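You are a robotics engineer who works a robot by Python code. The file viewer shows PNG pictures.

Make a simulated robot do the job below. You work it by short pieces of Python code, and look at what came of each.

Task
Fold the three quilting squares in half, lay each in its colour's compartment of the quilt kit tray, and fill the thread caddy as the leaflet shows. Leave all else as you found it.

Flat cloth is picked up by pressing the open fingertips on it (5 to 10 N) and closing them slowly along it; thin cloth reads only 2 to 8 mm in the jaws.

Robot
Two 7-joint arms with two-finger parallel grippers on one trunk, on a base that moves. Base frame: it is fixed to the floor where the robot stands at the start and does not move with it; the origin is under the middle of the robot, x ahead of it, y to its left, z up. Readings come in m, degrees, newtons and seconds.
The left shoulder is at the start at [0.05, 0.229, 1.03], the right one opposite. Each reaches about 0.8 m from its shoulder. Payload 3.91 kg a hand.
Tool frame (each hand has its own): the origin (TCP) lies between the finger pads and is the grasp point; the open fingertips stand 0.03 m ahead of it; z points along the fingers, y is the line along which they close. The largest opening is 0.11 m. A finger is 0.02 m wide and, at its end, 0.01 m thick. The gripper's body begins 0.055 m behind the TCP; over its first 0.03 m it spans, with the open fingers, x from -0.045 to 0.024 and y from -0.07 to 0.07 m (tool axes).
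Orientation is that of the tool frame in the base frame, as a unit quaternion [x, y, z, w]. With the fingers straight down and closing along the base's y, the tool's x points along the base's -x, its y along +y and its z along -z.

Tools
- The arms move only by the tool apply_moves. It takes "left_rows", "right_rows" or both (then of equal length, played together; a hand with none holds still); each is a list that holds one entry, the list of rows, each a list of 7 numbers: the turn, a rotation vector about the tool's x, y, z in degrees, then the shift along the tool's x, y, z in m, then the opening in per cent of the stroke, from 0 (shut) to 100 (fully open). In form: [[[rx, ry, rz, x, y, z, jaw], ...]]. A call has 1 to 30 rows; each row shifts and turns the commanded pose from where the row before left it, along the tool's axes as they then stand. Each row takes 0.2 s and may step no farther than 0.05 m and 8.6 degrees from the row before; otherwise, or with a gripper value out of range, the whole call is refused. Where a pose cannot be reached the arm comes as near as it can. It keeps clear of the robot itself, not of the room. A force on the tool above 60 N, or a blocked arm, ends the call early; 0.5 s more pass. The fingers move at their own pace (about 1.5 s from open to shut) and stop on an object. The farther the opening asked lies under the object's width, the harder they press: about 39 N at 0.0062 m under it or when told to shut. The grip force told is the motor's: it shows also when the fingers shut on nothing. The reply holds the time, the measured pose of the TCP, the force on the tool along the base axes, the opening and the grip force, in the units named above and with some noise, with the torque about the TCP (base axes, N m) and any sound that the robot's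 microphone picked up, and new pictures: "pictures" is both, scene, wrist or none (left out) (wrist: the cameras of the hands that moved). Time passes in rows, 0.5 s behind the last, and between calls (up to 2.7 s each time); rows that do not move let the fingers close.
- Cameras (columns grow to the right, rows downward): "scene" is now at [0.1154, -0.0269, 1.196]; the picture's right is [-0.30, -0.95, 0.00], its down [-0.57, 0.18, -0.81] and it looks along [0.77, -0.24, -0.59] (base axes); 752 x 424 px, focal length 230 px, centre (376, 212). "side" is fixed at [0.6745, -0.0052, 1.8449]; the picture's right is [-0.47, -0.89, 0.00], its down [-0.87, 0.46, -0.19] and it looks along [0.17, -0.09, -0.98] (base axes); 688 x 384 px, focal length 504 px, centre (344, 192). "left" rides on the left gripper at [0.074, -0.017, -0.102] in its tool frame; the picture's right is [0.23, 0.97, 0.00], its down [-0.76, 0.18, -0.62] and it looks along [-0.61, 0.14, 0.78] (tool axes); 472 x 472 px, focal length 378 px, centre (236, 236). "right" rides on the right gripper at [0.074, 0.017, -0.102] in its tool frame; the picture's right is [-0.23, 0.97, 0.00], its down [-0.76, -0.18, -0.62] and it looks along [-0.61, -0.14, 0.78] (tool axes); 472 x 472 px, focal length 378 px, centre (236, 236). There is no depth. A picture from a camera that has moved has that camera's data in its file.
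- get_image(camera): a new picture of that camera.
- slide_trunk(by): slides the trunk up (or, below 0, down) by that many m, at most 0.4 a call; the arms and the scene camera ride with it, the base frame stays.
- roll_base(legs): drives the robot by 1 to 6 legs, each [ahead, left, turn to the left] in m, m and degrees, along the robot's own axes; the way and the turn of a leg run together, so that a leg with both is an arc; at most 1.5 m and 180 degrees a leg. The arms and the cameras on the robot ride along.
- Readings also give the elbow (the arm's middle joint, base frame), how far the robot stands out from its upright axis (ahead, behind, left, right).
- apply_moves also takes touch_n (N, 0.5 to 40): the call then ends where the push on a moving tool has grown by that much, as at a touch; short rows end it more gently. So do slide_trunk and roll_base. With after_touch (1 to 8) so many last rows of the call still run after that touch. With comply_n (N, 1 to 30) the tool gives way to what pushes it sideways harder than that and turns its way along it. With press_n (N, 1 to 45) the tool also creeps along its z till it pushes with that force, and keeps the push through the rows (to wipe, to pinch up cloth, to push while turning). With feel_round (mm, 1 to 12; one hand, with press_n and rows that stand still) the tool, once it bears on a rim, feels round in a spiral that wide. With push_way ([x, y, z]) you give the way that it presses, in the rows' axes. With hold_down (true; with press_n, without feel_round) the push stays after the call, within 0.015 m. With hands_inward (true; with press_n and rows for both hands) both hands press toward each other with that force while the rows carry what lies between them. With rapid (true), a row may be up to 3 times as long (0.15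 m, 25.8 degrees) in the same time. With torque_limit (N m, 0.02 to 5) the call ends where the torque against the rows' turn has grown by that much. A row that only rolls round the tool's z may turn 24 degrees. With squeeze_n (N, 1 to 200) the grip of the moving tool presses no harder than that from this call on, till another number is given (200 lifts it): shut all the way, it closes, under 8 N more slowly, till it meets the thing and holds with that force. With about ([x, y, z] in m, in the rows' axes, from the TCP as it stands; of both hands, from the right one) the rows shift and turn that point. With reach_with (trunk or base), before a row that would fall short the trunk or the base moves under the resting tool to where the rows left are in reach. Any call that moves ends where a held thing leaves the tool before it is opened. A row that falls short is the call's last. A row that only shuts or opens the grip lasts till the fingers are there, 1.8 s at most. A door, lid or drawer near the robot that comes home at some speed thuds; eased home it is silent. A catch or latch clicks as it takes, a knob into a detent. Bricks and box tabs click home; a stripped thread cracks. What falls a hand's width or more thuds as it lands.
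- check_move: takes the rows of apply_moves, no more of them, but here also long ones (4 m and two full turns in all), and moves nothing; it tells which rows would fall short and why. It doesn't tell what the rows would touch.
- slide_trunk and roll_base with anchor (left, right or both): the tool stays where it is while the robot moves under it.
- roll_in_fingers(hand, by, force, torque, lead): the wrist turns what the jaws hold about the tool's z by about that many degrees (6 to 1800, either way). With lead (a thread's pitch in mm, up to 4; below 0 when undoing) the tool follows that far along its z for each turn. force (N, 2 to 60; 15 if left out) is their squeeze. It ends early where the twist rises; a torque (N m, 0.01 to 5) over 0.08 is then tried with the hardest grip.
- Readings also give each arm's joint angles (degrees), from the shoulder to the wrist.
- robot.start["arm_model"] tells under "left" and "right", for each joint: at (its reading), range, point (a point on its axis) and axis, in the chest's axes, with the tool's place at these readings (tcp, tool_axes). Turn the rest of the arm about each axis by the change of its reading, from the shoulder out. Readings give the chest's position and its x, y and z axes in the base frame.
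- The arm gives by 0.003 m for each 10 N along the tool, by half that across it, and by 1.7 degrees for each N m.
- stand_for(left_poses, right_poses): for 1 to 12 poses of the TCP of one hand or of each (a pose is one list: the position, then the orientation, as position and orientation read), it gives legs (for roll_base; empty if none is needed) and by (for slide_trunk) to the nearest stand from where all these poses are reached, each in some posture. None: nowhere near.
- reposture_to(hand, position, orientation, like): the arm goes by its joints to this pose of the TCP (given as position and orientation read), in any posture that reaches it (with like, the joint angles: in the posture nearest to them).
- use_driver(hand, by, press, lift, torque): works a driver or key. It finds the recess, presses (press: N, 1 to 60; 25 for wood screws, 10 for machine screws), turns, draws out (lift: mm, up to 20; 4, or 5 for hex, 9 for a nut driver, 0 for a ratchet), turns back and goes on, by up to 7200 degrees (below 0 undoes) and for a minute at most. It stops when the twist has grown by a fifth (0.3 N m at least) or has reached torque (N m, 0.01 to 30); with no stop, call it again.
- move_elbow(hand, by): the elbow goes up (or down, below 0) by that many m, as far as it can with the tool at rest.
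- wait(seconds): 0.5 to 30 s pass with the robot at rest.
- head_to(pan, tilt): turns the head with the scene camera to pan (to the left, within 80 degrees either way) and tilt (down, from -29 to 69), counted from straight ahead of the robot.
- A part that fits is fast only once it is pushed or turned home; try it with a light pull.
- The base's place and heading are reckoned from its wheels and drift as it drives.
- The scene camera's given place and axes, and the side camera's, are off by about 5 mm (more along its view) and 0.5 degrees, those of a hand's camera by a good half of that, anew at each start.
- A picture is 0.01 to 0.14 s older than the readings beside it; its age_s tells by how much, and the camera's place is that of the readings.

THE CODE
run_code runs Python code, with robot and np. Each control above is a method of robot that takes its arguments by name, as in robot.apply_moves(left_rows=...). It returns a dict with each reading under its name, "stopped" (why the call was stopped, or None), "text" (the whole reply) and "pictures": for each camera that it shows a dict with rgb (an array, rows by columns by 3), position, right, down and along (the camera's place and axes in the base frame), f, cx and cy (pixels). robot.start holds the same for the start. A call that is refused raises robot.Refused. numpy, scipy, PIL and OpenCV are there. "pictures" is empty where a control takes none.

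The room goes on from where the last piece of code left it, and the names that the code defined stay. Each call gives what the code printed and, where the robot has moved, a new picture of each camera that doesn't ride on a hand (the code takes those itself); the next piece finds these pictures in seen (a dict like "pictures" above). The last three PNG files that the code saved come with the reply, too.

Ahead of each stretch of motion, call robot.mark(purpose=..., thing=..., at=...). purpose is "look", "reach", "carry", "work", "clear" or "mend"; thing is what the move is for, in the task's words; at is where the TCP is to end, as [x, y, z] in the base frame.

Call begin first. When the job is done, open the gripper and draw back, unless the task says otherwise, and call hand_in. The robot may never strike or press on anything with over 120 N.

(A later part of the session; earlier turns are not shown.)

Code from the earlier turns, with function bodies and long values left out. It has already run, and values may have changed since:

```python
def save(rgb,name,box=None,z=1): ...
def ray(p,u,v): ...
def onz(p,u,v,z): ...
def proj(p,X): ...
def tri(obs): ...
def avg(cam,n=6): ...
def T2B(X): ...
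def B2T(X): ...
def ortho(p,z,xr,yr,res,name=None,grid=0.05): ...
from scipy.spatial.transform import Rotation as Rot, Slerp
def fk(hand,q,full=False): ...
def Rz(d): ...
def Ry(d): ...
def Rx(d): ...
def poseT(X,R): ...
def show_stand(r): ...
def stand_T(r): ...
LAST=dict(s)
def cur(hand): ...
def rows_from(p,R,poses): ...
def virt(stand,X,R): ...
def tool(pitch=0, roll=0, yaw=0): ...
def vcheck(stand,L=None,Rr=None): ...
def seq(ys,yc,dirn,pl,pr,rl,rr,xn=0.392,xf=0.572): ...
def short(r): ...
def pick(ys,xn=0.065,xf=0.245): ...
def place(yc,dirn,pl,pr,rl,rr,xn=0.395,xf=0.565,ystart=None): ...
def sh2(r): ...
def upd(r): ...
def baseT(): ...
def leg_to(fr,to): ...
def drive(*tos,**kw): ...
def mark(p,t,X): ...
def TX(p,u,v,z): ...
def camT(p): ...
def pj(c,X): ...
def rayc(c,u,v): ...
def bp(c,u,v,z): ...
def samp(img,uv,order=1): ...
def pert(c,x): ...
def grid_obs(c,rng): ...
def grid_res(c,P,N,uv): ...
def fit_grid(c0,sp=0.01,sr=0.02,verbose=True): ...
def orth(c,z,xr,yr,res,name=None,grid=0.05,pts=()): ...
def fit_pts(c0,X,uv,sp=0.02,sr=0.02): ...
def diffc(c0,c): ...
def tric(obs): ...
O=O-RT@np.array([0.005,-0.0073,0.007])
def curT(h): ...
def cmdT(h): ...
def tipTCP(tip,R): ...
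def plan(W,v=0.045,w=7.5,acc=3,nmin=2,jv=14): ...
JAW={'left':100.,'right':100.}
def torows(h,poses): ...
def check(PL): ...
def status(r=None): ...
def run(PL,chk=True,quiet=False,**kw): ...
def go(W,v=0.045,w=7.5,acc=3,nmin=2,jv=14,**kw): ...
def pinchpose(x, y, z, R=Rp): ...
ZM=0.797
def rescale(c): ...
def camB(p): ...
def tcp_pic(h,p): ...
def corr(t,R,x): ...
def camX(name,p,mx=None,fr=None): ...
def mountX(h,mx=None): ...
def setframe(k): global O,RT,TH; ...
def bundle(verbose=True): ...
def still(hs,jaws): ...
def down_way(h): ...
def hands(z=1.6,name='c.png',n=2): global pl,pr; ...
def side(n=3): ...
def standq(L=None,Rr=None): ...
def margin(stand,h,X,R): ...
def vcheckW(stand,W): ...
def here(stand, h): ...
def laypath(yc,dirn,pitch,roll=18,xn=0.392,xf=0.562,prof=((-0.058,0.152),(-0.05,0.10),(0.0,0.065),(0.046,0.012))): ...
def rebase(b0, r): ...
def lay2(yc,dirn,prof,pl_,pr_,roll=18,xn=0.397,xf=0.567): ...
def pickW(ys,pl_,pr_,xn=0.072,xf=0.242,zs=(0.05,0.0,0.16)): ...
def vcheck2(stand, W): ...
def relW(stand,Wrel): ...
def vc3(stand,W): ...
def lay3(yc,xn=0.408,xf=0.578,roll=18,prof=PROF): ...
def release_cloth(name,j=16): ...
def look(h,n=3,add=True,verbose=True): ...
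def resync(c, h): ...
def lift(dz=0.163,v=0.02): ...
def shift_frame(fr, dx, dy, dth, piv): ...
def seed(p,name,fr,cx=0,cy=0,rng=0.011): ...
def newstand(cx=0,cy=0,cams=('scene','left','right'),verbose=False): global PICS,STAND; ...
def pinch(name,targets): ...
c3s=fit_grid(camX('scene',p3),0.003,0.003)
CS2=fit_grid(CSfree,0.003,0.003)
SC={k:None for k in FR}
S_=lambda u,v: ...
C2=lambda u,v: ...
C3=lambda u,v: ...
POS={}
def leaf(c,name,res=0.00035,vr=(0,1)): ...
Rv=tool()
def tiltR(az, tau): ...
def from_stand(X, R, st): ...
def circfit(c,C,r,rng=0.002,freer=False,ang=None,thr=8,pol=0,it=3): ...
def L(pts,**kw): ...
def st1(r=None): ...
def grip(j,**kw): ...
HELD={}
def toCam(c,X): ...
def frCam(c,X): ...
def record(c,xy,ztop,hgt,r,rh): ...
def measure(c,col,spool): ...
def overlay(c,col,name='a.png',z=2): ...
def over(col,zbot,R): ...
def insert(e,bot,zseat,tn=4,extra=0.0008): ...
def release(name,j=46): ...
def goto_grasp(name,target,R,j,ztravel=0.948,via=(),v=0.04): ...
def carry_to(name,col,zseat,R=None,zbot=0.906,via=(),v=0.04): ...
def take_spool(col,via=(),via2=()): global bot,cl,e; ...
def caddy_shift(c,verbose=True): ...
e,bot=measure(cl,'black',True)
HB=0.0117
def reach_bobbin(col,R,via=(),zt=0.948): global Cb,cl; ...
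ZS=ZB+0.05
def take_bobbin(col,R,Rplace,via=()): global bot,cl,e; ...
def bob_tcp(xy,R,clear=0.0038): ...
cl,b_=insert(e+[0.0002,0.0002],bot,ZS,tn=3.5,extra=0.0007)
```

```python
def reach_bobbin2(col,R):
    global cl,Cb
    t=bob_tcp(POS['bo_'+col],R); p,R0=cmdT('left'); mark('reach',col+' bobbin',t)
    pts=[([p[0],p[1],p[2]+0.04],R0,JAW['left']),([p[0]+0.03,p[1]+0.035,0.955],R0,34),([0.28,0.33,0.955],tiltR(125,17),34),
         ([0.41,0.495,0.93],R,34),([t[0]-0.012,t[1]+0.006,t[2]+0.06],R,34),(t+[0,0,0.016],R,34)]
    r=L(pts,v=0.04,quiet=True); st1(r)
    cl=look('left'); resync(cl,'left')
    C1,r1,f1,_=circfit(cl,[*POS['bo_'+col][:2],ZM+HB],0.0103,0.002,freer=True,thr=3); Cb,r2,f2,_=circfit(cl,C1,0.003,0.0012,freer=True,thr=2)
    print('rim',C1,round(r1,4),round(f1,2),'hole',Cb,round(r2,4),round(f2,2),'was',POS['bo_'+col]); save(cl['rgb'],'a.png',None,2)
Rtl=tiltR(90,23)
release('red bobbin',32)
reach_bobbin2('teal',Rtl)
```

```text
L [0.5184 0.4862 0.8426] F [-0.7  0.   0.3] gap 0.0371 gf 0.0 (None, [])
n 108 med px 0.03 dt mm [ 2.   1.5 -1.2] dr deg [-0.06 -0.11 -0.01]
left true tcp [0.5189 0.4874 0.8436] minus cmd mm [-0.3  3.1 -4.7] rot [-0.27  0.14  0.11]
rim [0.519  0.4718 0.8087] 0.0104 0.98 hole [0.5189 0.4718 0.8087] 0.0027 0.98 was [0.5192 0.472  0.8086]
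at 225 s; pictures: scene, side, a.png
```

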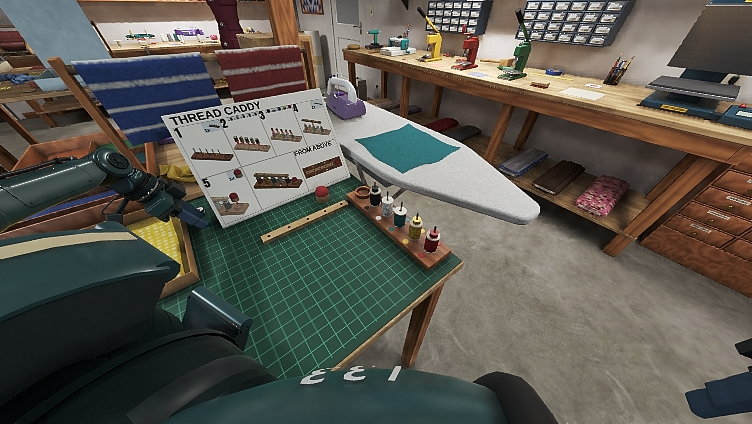

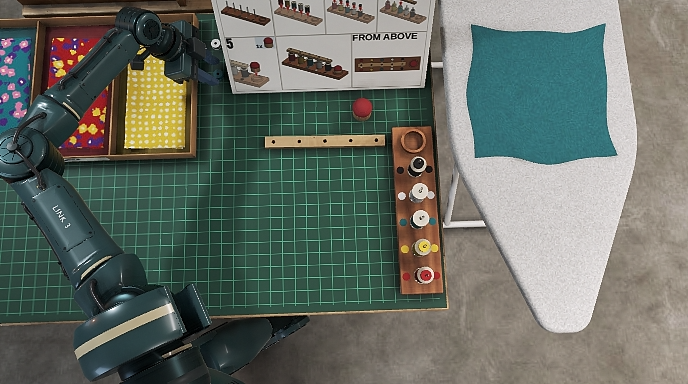

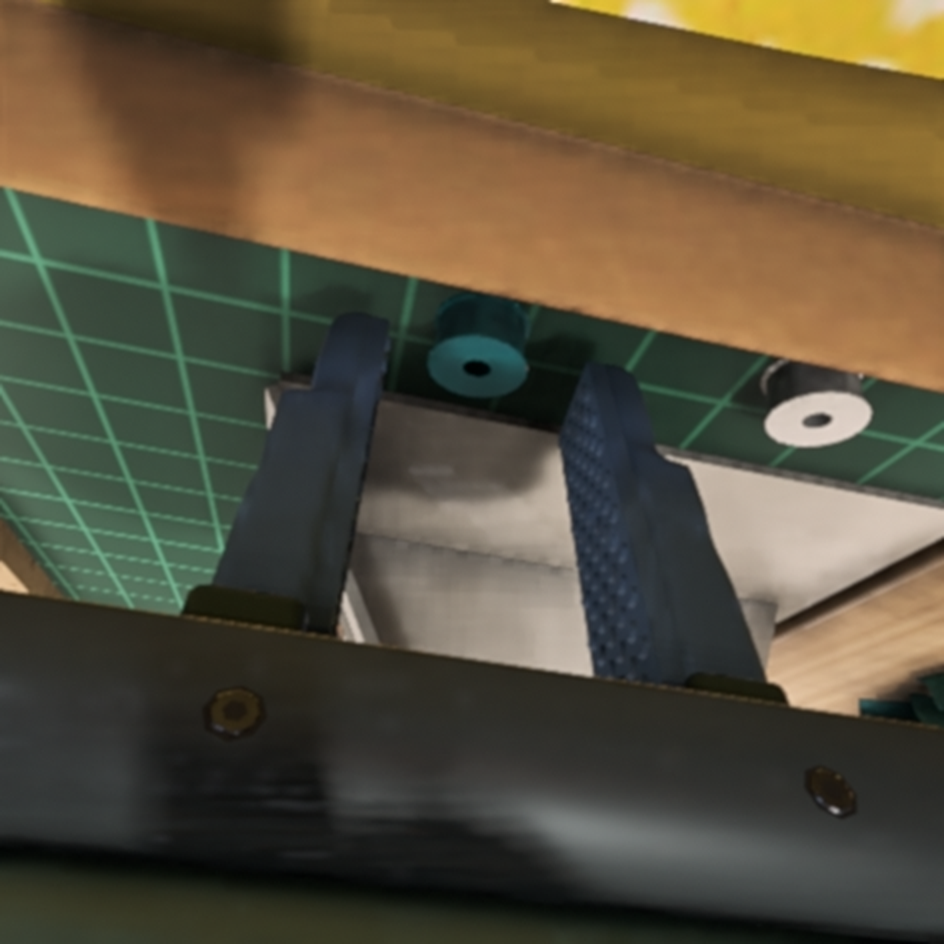

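```python
def take_bobbin2(col,R,Rplace):
    global cl,e,bot
    t=bob_tcp(Cb,R,0.0036)+0.0035*np.r_[R[:2,2]/np.linalg.norm(R[:2,2]),0]
    r=L([(t,R,34)],v=0.01,acc=1,quiet=True); st1(r)
    grip(0,squeeze_n=10); assert 0.017<LAST['left_finger_gap']<0.023
    cl=look('left'); resync(cl,'left'); record(cl,Cb[:2],ZM+HB,HB,0.0103,0.0028); save(cl['rgb'],'b.png',None,2)
    p0,R0=cmdT('left'); p1=over(col,0.906,Rplace); mark('carry',col+' bobbin',over(col,ZS,Rplace))
    az0=np.degrees(np.arctan2(R[1,0],R[0,0]))
    pts=[(p0+[-0.003,0.003,0.04],R0,0),([p0[0]-0.04,0.495,0.91],R0,0),([0.41,0.485,0.945],R0,0),([0.28,0.27,0.958],Rz(135-az0)@R0,0),(p1+[0.005,0.012,0.014],Rplace,0),(p1,Rplace,0)]
    r=L(pts,v=0.04,quiet=True); st1(r)
    cl=look('left'); e,bot=measure(cl,col,True); overlay(cl,col)
take_bobbin2('teal',Rtl,tiltR(180,23))
```

```text
L [0.516  0.4788 0.8307] F [-0.8 -1.   0.2] gap 0.0371 gf 0.0 (None, [])
L [0.516  0.4788 0.8312] F [-0.6  0.2 -0.4] gap 0.0196 gf 10.3 (None, [])
n 106 med px 0.03 dt mm [0.3 0.9 0. ] dr deg [-0.11  0.02 -0.03]
left true tcp [0.5179 0.4799 0.8317] minus cmd mm [-1.  -0.5 -0.4] rot [-0.25  0.09  0.21]
rim [0.5184 0.471  0.8087] 0.63 hole [0.5184 0.4709 0.8087] 1.0
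bottom in tool [0.0055 0.0005 0.0355]
L [0.1693 0.0494 0.9445] F [-0.3  0.6 -0.9] gap 0.0196 gf 10.5 (None, [])
n 233 med px 0.02 dt mm [0.3 0.4 0.8] dr deg [-0.03  0.12  0.02]
left true tcp [0.1688 0.0502 0.9439] minus cmd mm [ 1.3 -4.   3.1] rot [0.1  0.21 0.29]
top pred [0.1776 0.0507 0.9208] rim d [-0.8 -0.1] 0.43 hole d [-0.3 -0. ] 1.0
bottom rim d [0.6 0.1] 0.83
dots [[0.18, 0.08, -0.1, -0.4], [0.18, 0.02, -0.0, -0.1], [0.23, 0.02, 0.2, -0.2], [0.29, 0.02, -0.0, 0.0]]
bottom [0.1775 0.0507 0.9091] tilt mm [ 0.09 -0.04] needed mm [-0.94  3.72]
at 233 s; pictures: scene, side, b.png, a.png
```

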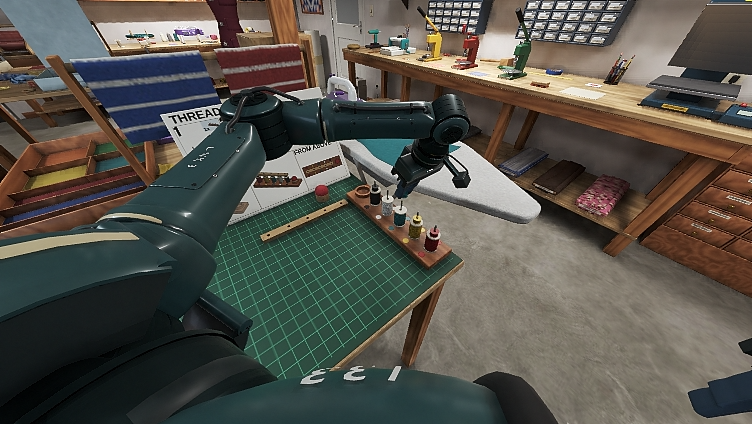

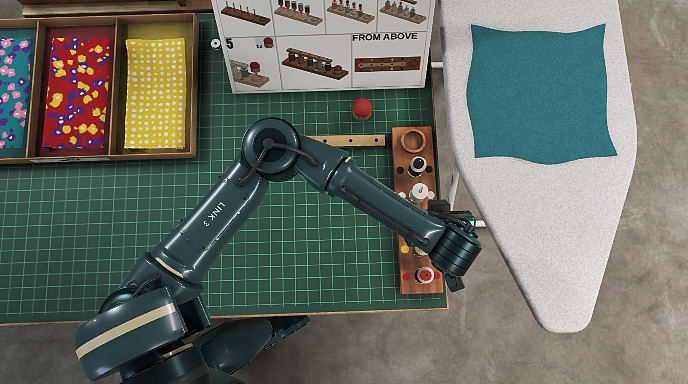

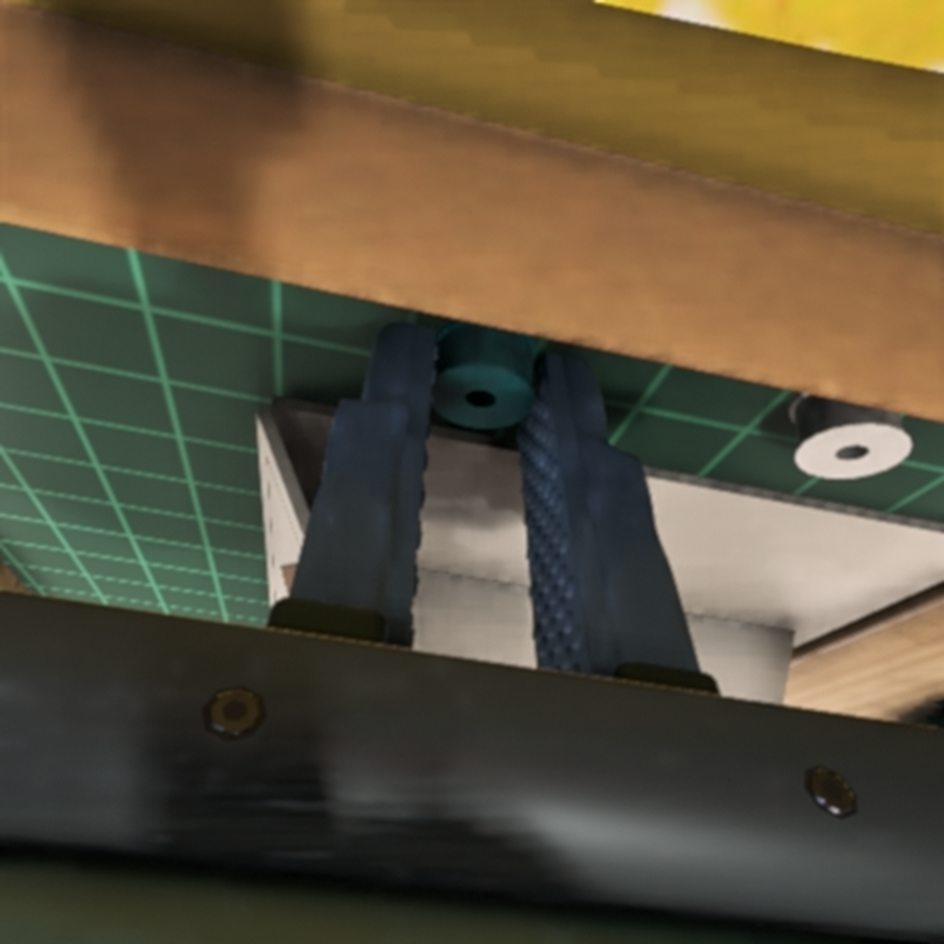

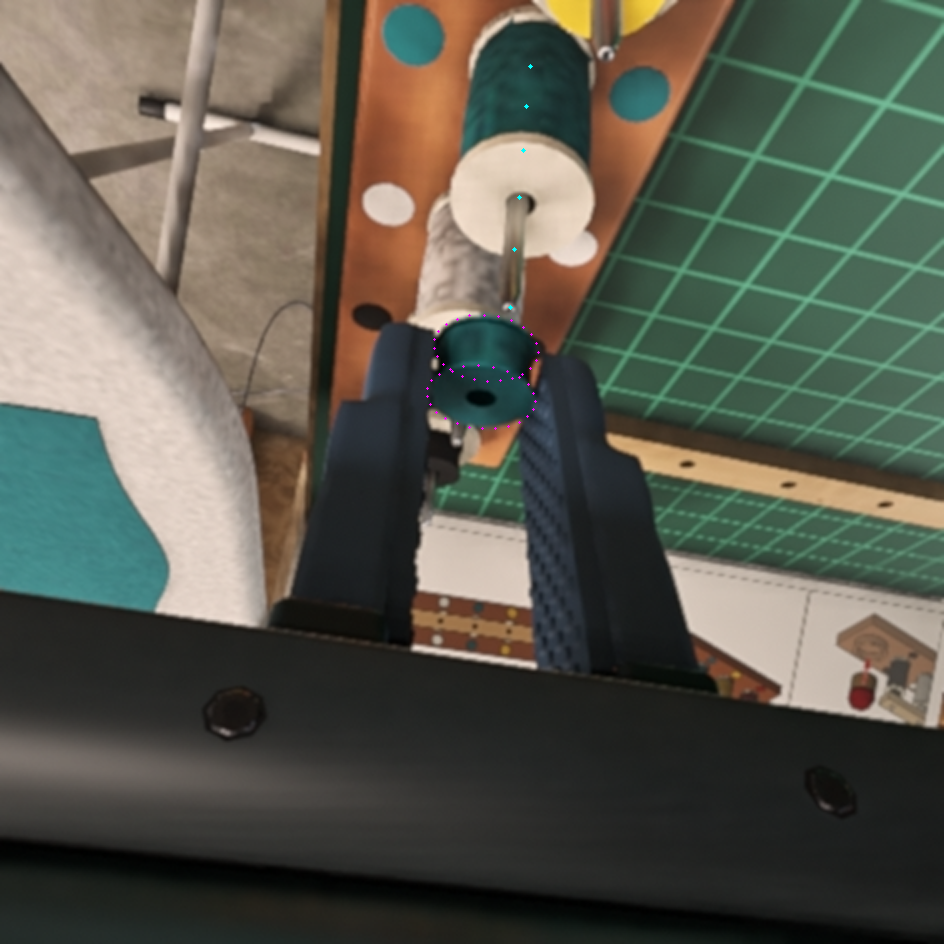

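```python
cl,b_=insert(e+[0.0003,0.0002],bot,ZS,tn=3.5,extra=0.0); caddy_shift(cl); overlay(cl,'teal','b.png')
```

```text
L [0.1691 0.0536 0.9263] F [ 0.9 -1.5  0.7] gap 0.0196 gf 10.8 ("stopped in row 3 (left hand): the force on the tool changed by as much as was asked; the commanded pose now lies on the row's line, as far along as the tool got", ["stopped in row 3 (left hand): the force on the tool changed by as much as was asked; the commanded pose now lies on the row's line, as far along as the tool got"])
bottom now [0.1763 0.0553 0.8925] above seat mm 25.5
dots [[0.18, 0.08, -0.1, -0.3], [0.18, 0.02, 0.1, -0.2], [0.23, 0.02, 0.4, -0.2], [0.29, 0.02, 0.4, 0.0]]
at 234 s; pictures: scene, side, b.png
```

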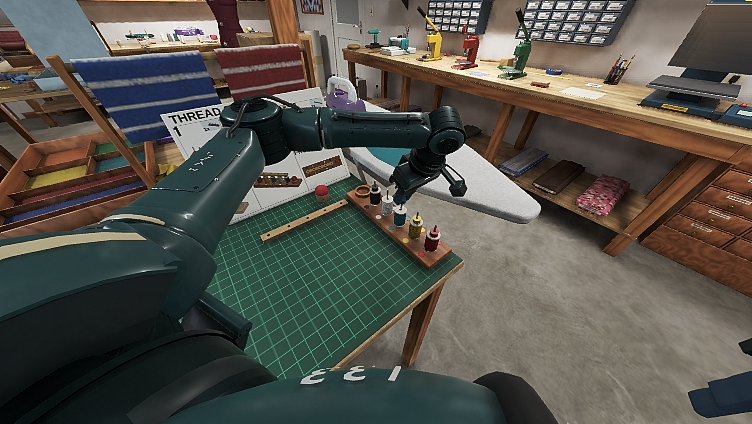

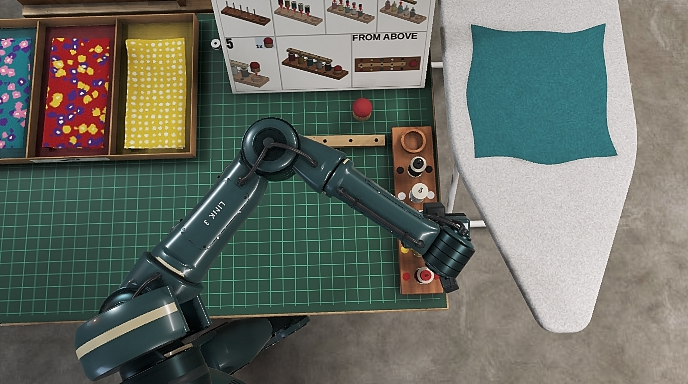

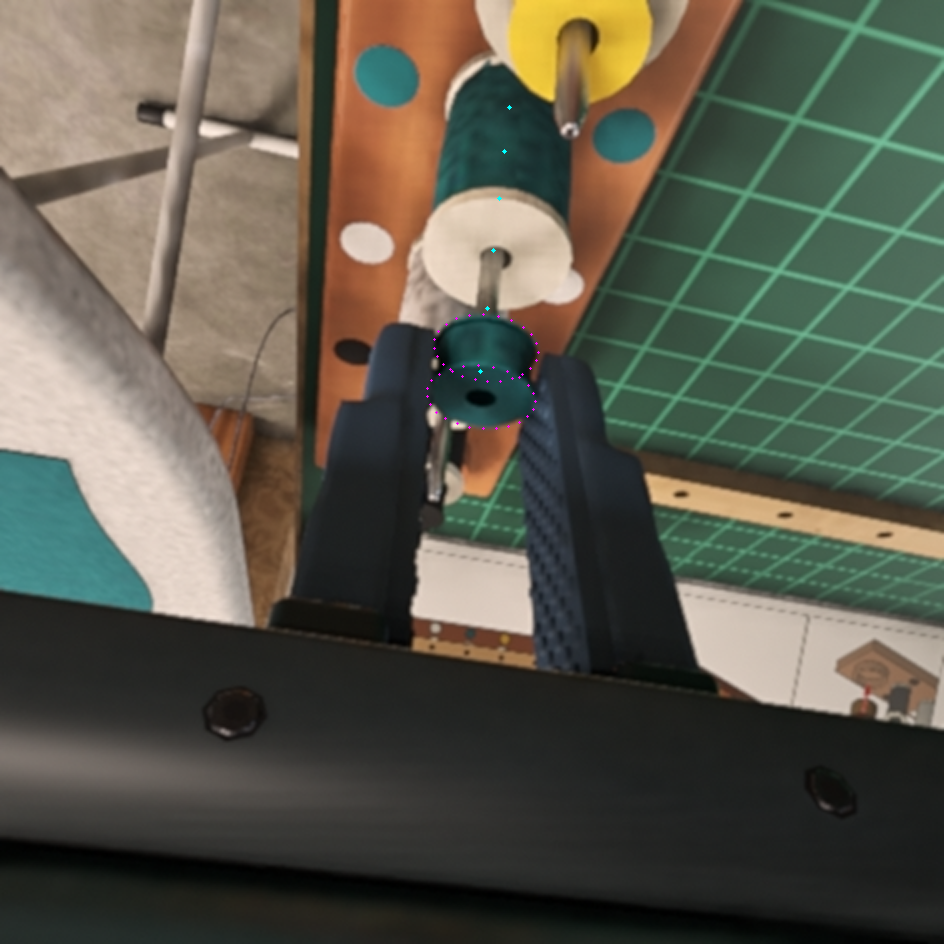

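```python
e,bot=measure(cl,'teal',True)
cl,b_=insert(np.array([0.0003,-0.0009]),bot,ZS,tn=4,extra=0.0); caddy_shift(cl); overlay(cl,'teal','b.png')
```

```text
top pred [0.1764 0.0553 0.9042] rim d [-0.7 -0.4] 0.52 hole d [-0.3 -0.1] 1.0
bottom rim d [0.7 0.1] 0.97
dots [[0.18, 0.08, -0.1, -0.3], [0.18, 0.02, 0.1, -0.2], [0.23, 0.02, 0.4, -0.2], [0.29, 0.02, 0.4, 0.0]]
bottom [0.1763 0.0553 0.8925] tilt mm [0.09 0.02] needed mm [ 0.54 -0.79]
L [0.1676 0.055  0.9011] F [ 0.3 -1.2 -0.2] gap 0.0196 gf 10.8 ("stopped in row 3 (left hand): the force on the tool changed by as much as was asked; the commanded pose now lies on the row's line, as far along as the tool got", ["stopped in row 3 (left hand): the force on the tool changed by as much as was asked; the commanded pose now lies on the row's line, as far along as the tool got"])
bottom now [0.1761 0.0548 0.8666] above seat mm -0.4
dots [[0.18, 0.02, -0.0, -0.2], [0.23, 0.02, 0.3, -0.3]]
at 236 s; pictures: scene, side, b.png
```

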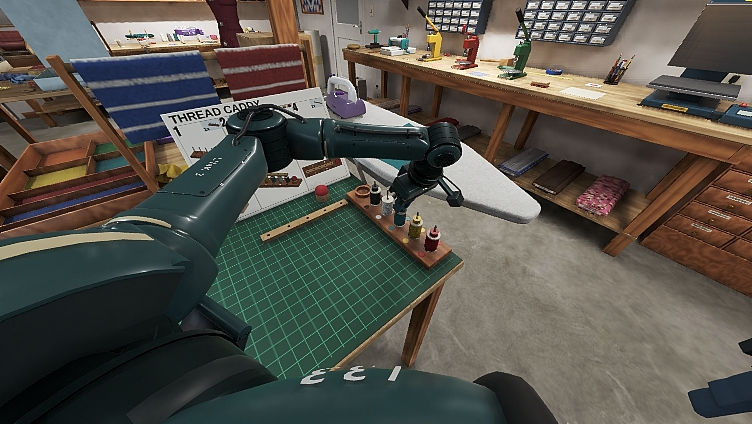

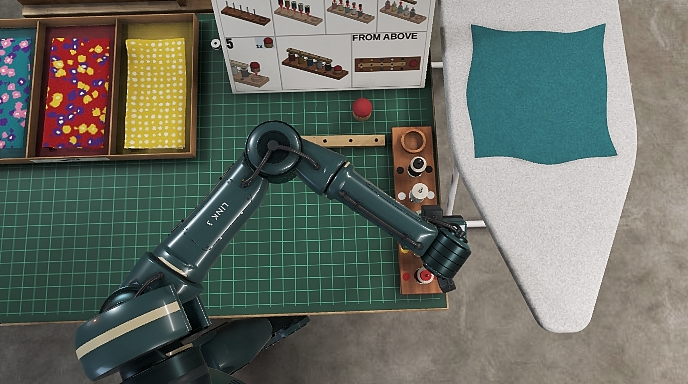

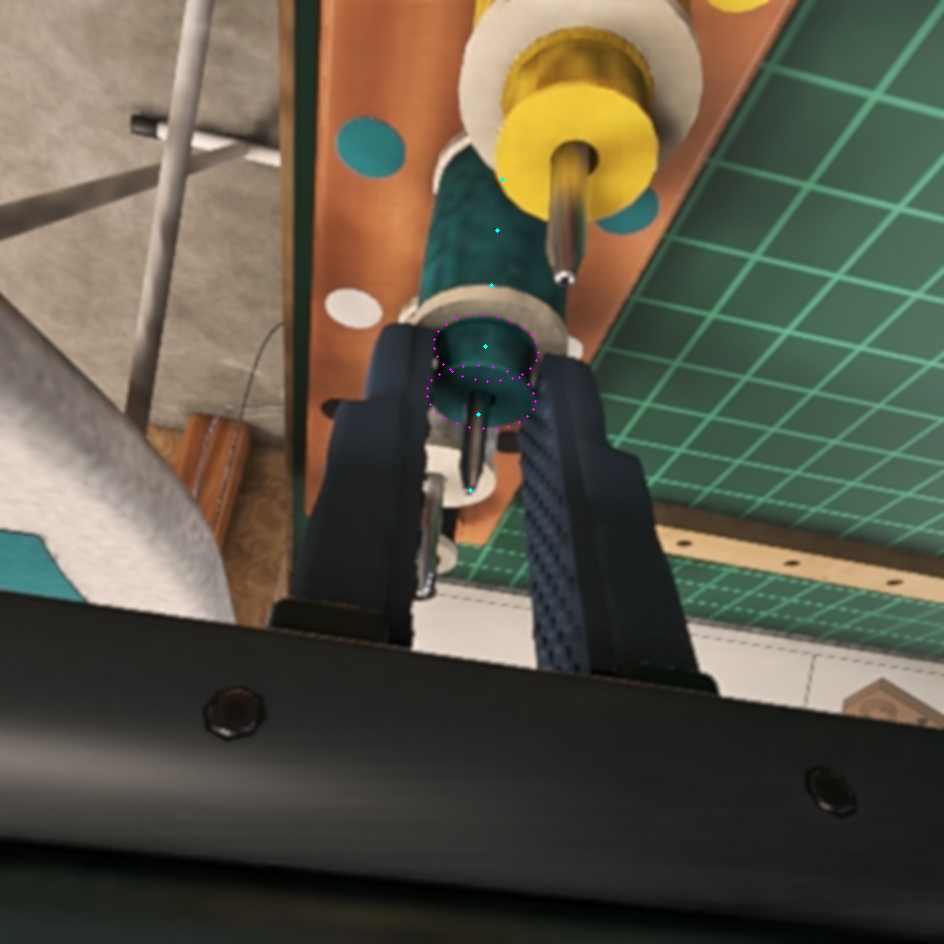

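```python
Rwh=tiltR(96,23)
print(margin((*baseT(),LAST['chest position'][2]-O[2]),'left',bob_tcp(POS['bo_white'],Rwh),Rwh))
release('teal bobbin',32)
reach_bobbin2('white',Rwh)
```

```text
0.02711768362060074
L [0.5922 0.492  0.8495] F [-0.2  0.1  0.8] gap 0.0371 gf 0.0 (None, [])
n 9 med px 0.06 dt mm [ 0.3 -0.2  0.1] dr deg [-0.    0.01 -0.03]
left true tcp [0.5925 0.4927 0.8498] minus cmd mm [1.4 2.8 1.5] rot [ 0.19 -0.2   0.  ]
rim [0.5916 0.4777 0.8087] 0.0104 1.0 hole [0.5916 0.4775 0.8087] 0.0028 1.0 was [0.5923 0.4777 0.8072]
at 242 s; pictures: scene, side, a.png
```

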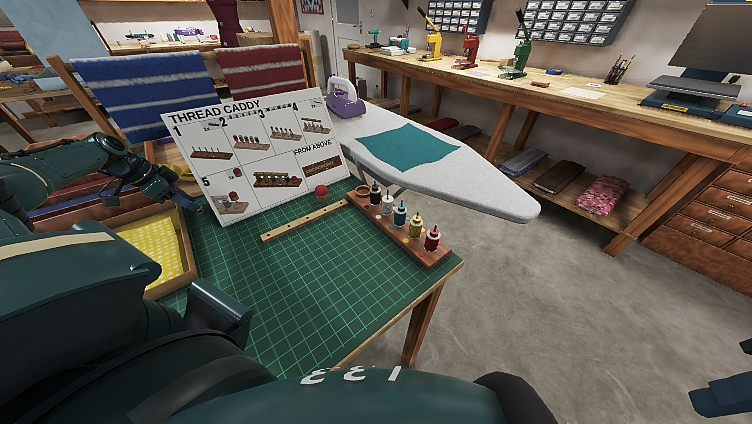

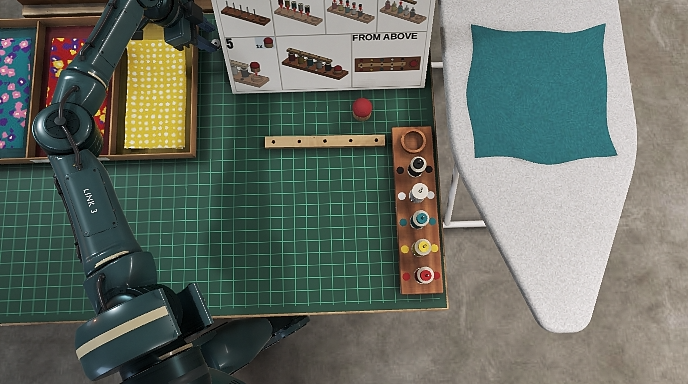

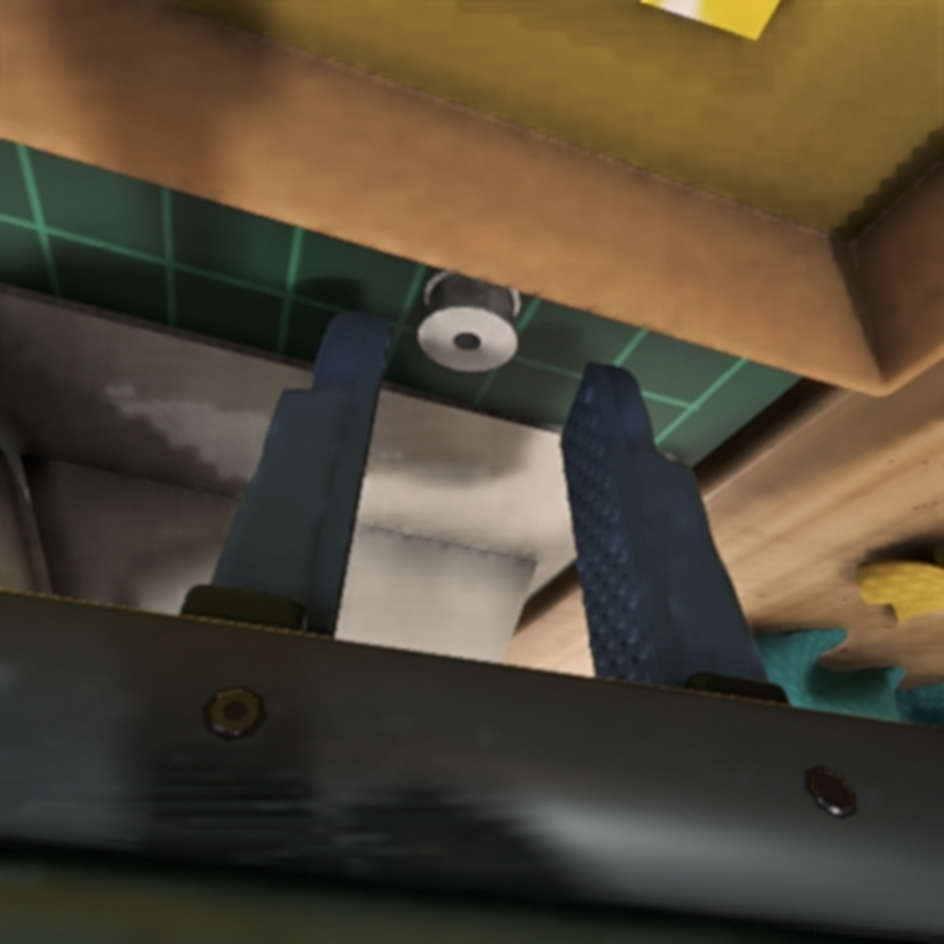

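```python
def look(h,n=4,add=False,verbose=True):
    p=avg(h,n); c0=camX(h,p); c=fit_grid(c0,0.002,0.003,verbose)
    if 'ob' not in c or len(c['ob'][0])<25:
        c1=dict(c0); c1['rgb']=(255*(c0['rgb']/255.)**0.6).astype(np.uint8); c1['rgb']=np.clip(c0['rgb'].astype(float)*2.2,0,255)
        c=dict(fit_grid(c1,0.002,0.003,verbose)); c['rgb']=c0['rgb']
    m=mountX(h); Rt=c['R']@m['R'].T; t=c['t']-Rt@m['t']; c['tcp']=t; c['Rt']=Rt; c['p']=p
    if verbose: print(h,'true tcp',t,'minus cmd mm',((t-cmdT(h)[0])*1e3).round(1),'rot',Rot.from_matrix(Rt@cmdT(h)[1].T).as_rotvec(degrees=True).round(2))
    return c
cl=look('left'); resync(cl,'left')
Cb,r2,f2,_=circfit(cl,Cb,0.003,0.0012,freer=True,thr=2); print(Cb)
take_bobbin2('white',Rwh,tiltR(180,23))
print(circfit(cl,frCam(cl,HELD['top']),0.0103,0.001,freer=True))
```

```text
n 9 med px 0.05 dt mm [ 0.3 -0.2  0.1] dr deg [-0.    0.01 -0.04]
n 12 med px 0.05 dt mm [ 0.3 -0.2  0.1] dr deg [-0.01 -0.   -0.01]
left true tcp [0.5925 0.4926 0.8498] minus cmd mm [ 0. -0.  0.] rot [ 0.18 -0.21 -0.02]
[0.5916 0.4774 0.8087]
L [0.5893 0.4831 0.8316] F [-0.1 -0.1  1. ] gap 0.0371 gf 0.1 (None, [])
L [0.5892 0.4835 0.8315] F [ 0.1 -0.1 -0.1] gap 0.0196 gf 10.8 (None, [])
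few
n 9 med px 0.03 dt mm [-0.   0.8  0.2] dr deg [ 0.01 -0.   -0.01]
left true tcp [0.5902 0.4853 0.8318] minus cmd mm [-0.5 -0.8 -0.3] rot [ 0.14 -0.25  0.02]
rim [0.5915 0.4772 0.8087] 0.75 hole [0.5915 0.4771 0.8087] 0.95
bottom in tool [0.0059 0.0003 0.0353]
L [0.2216 0.0522 0.9405] F [ 0.3  0.1 -0.3] gap 0.0195 gf 10.1 (None, [])
n 168 med px 0.02 dt mm [-0.4  0.4 -0.7] dr deg [-0.11  0.03  0.08]
left true tcp [0.2209 0.0526 0.94  ] minus cmd mm [-2.1 -1.7 -0.8] rot [0.11 0.14 0.1 ]
top pred [0.2292 0.053  0.9168] rim d [-0.1  0.1] 0.63 hole d [-0.1  0. ] 1.0
bottom rim d [-0.2 -0.2] 0.81
dots [[0.23, 0.08, -0.0, -0.2], [0.23, 0.02, 0.1, -0.3], [0.29, 0.02, 0.1, -0.0]]
bottom [0.2292 0.053  0.9051] tilt mm [0.01 0.03] needed mm [2.38 1.32]
(array([0.2293, 0.0532, 0.9168]), np.float64(0.010071932331408436), np.float64(0.7333333333333333), 0.10815189305956371)
at 249 s; pictures: scene, side, b.png, a.png
```

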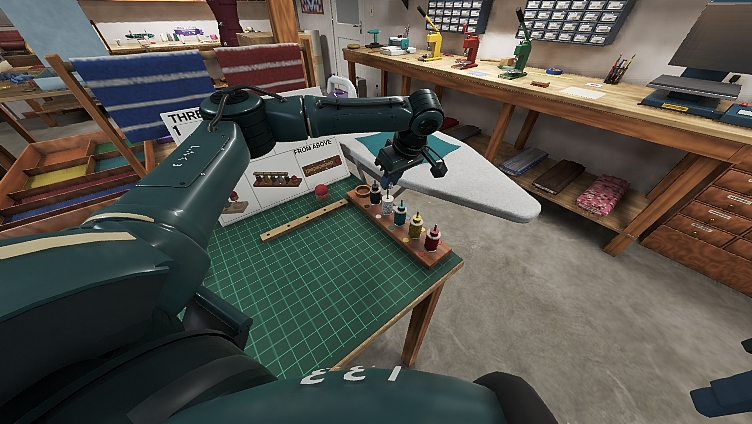

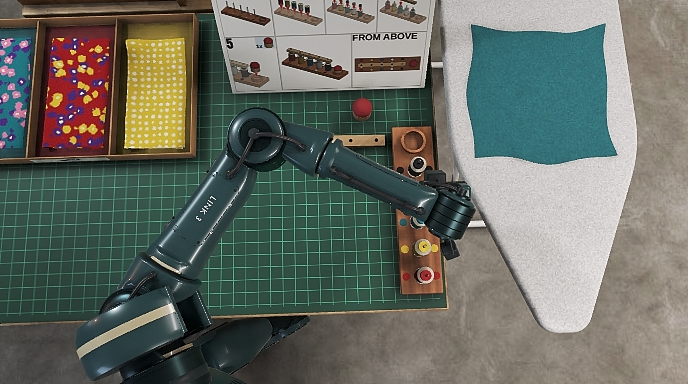

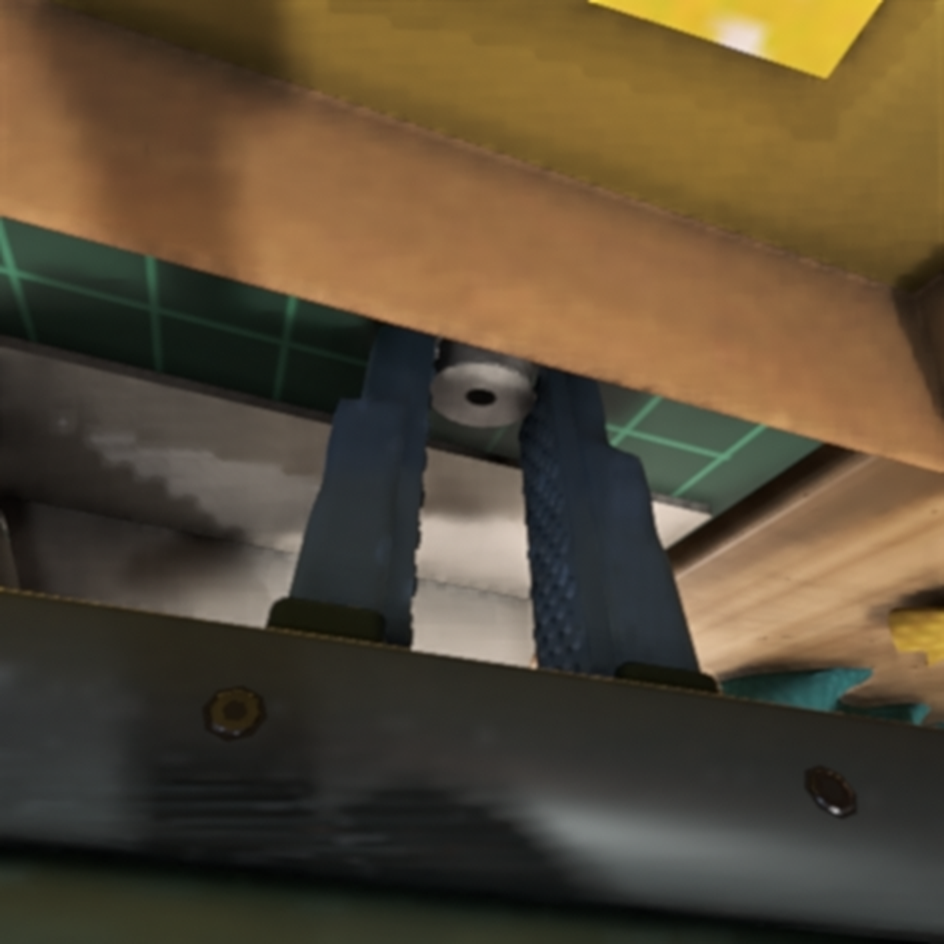

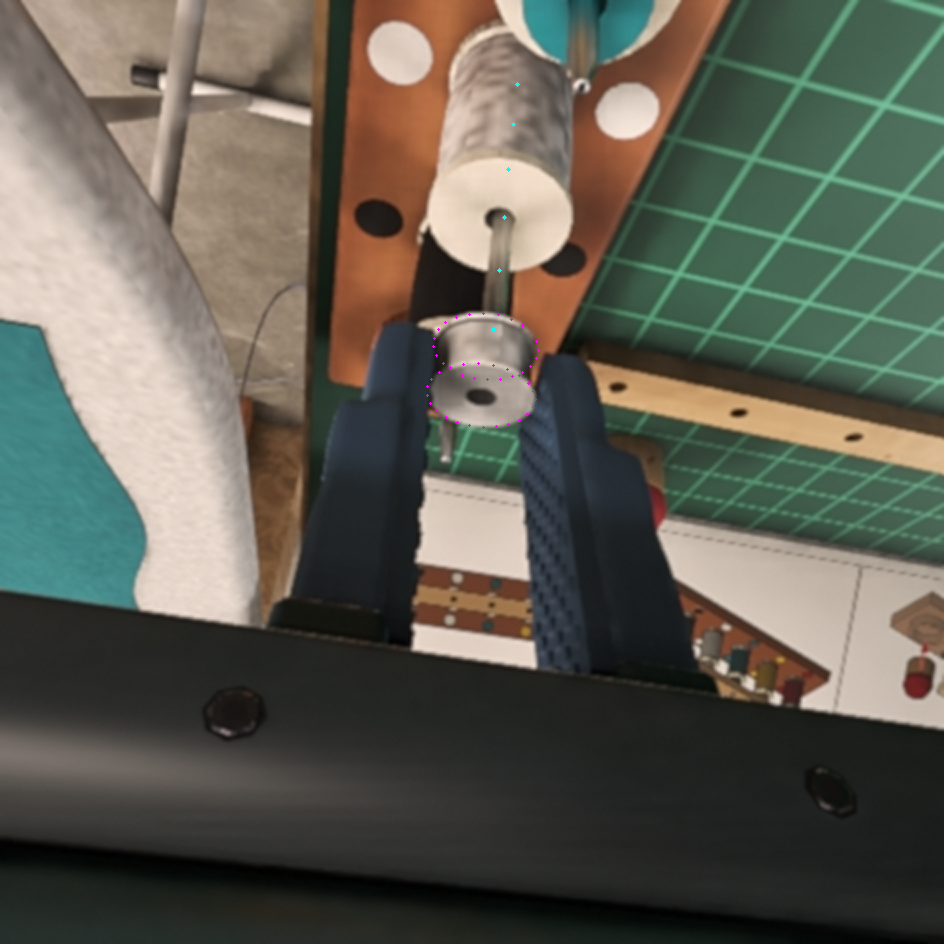

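```python
cl,b_=insert(e*0.88,bot,ZS,tn=4,extra=0.0); caddy_shift(cl); overlay(cl,'white','b.png')
```

```text
L [0.2253 0.0546 0.9017] F [0.3 0.5 0.3] gap 0.0195 gf 10.8 (None, [])
bottom now [0.2319 0.0545 0.8685] above seat mm 1.5
dots [[0.23, 0.08, 0.0, -0.2], [0.23, 0.02, 0.1, -0.2], [0.29, 0.02, 0.0, 0.0]]
at 251 s; pictures: scene, side, b.png
```

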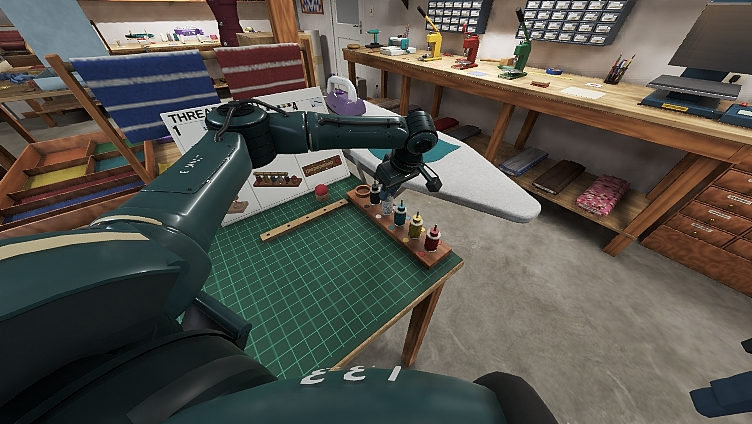

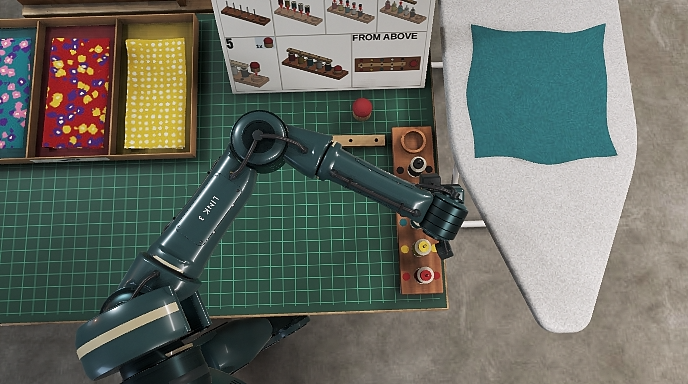

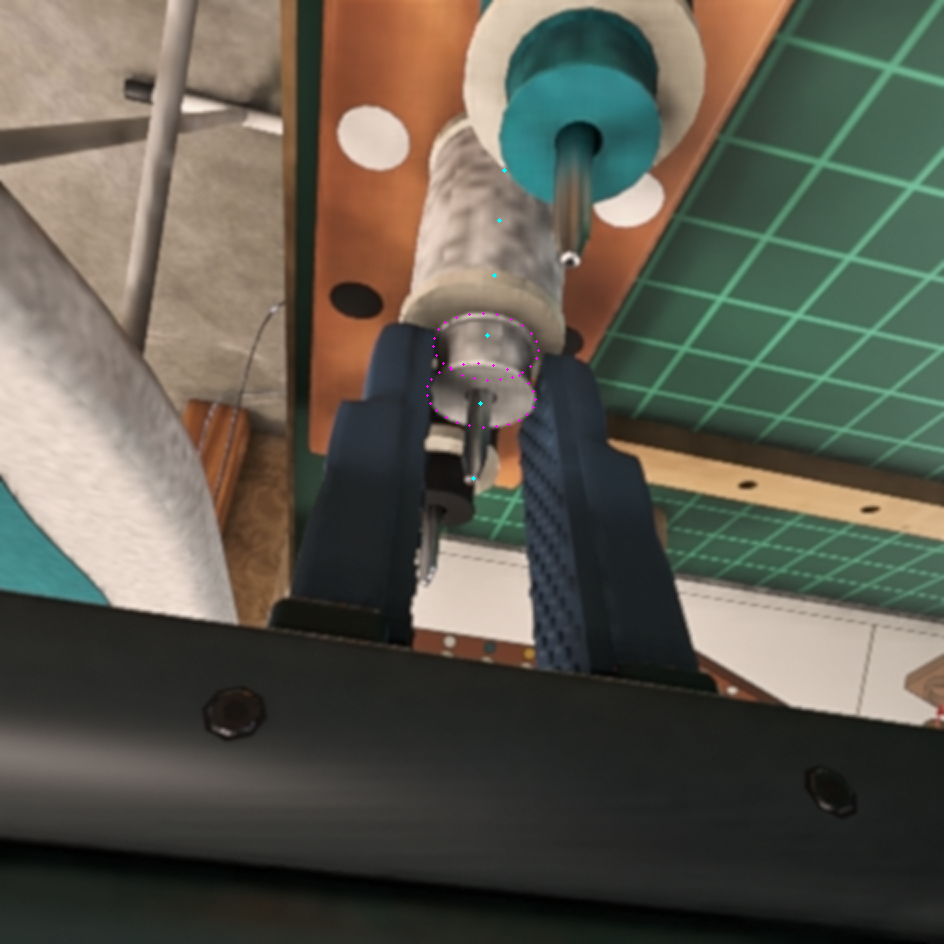

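```python
release('white bobbin',32)
Rbar=tiltR(89.0,0); BC=np.array([0.3577,0.241]); HBAR=0.012
t=np.r_[BC,ZM+0.0038+0.03]; p,R0=cmdT('left'); mark('reach','keeper bar',t)
r=L([([p[0],p[1],p[2]+0.04],R0,32),([p[0]+0.025,p[1]+0.035,0.955],tiltR(172,20),36),([0.33,0.20,0.93],tiltR(105,4),42),(t+[0,0,0.05],Rbar,42),(t+[0,0,0.018],Rbar,42)],v=0.04,quiet=True); st1(r)
cl=look('left'); resync(cl,'left'); BARVIEW=cl
for i in range(5):
    print(i,circfit(cl,[*POS['bar%d'%i][:2],ZM+HBAR],0.0034,0.0015,freer=True,thr=3),POS['bar%d'%i])
save(cl['rgb'],'a.png',None,2); orth(cl,ZM+HBAR,(0.30,0.42),(0.13,0.32),0.0002,'b.png',grid=0.02)
```

```text
L [0.3598 0.2413 0.8466] F [-0.9 -0.3 -0.6] gap 0.0457 gf 0.1 (None, [])
n 98 med px 0.03 dt mm [ 0.2  0.4 -0.7] dr deg [0.05 0.06 0.02]
left true tcp [0.3593 0.2421 0.847 ] minus cmd mm [ 1.6  1.1 -1.8] rot [0.03 0.18 0.03]
0 (array([0.3596, 0.3511, 0.809 ]), 0.0034, 0, 9) [0.3596 0.3511 0.8093]
1 (array([0.3586, 0.2958, 0.809 ]), np.float64(0.0037872972207554046), np.float64(1.0), 0.004018816420917146) [0.3591 0.2955 0.81  ]
2 (array([0.3577, 0.2407, 0.809 ]), np.float64(0.003709726000348304), np.float64(1.0), 0.004521656774763433) [0.3576 0.2411 0.8101]
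3 (array([0.3567, 0.1858, 0.809 ]), np.float64(0.0035378393481235596), np.float64(0.9833333333333333), 0.0024495102454861247) [0.3565 0.1861 0.809 ]
4 (array([0.3558, 0.131 , 0.809 ]), 0.0034, 0, 9) [0.3558 0.131  0.8094]
at 256 s; pictures: scene, side, a.png, b.png
```

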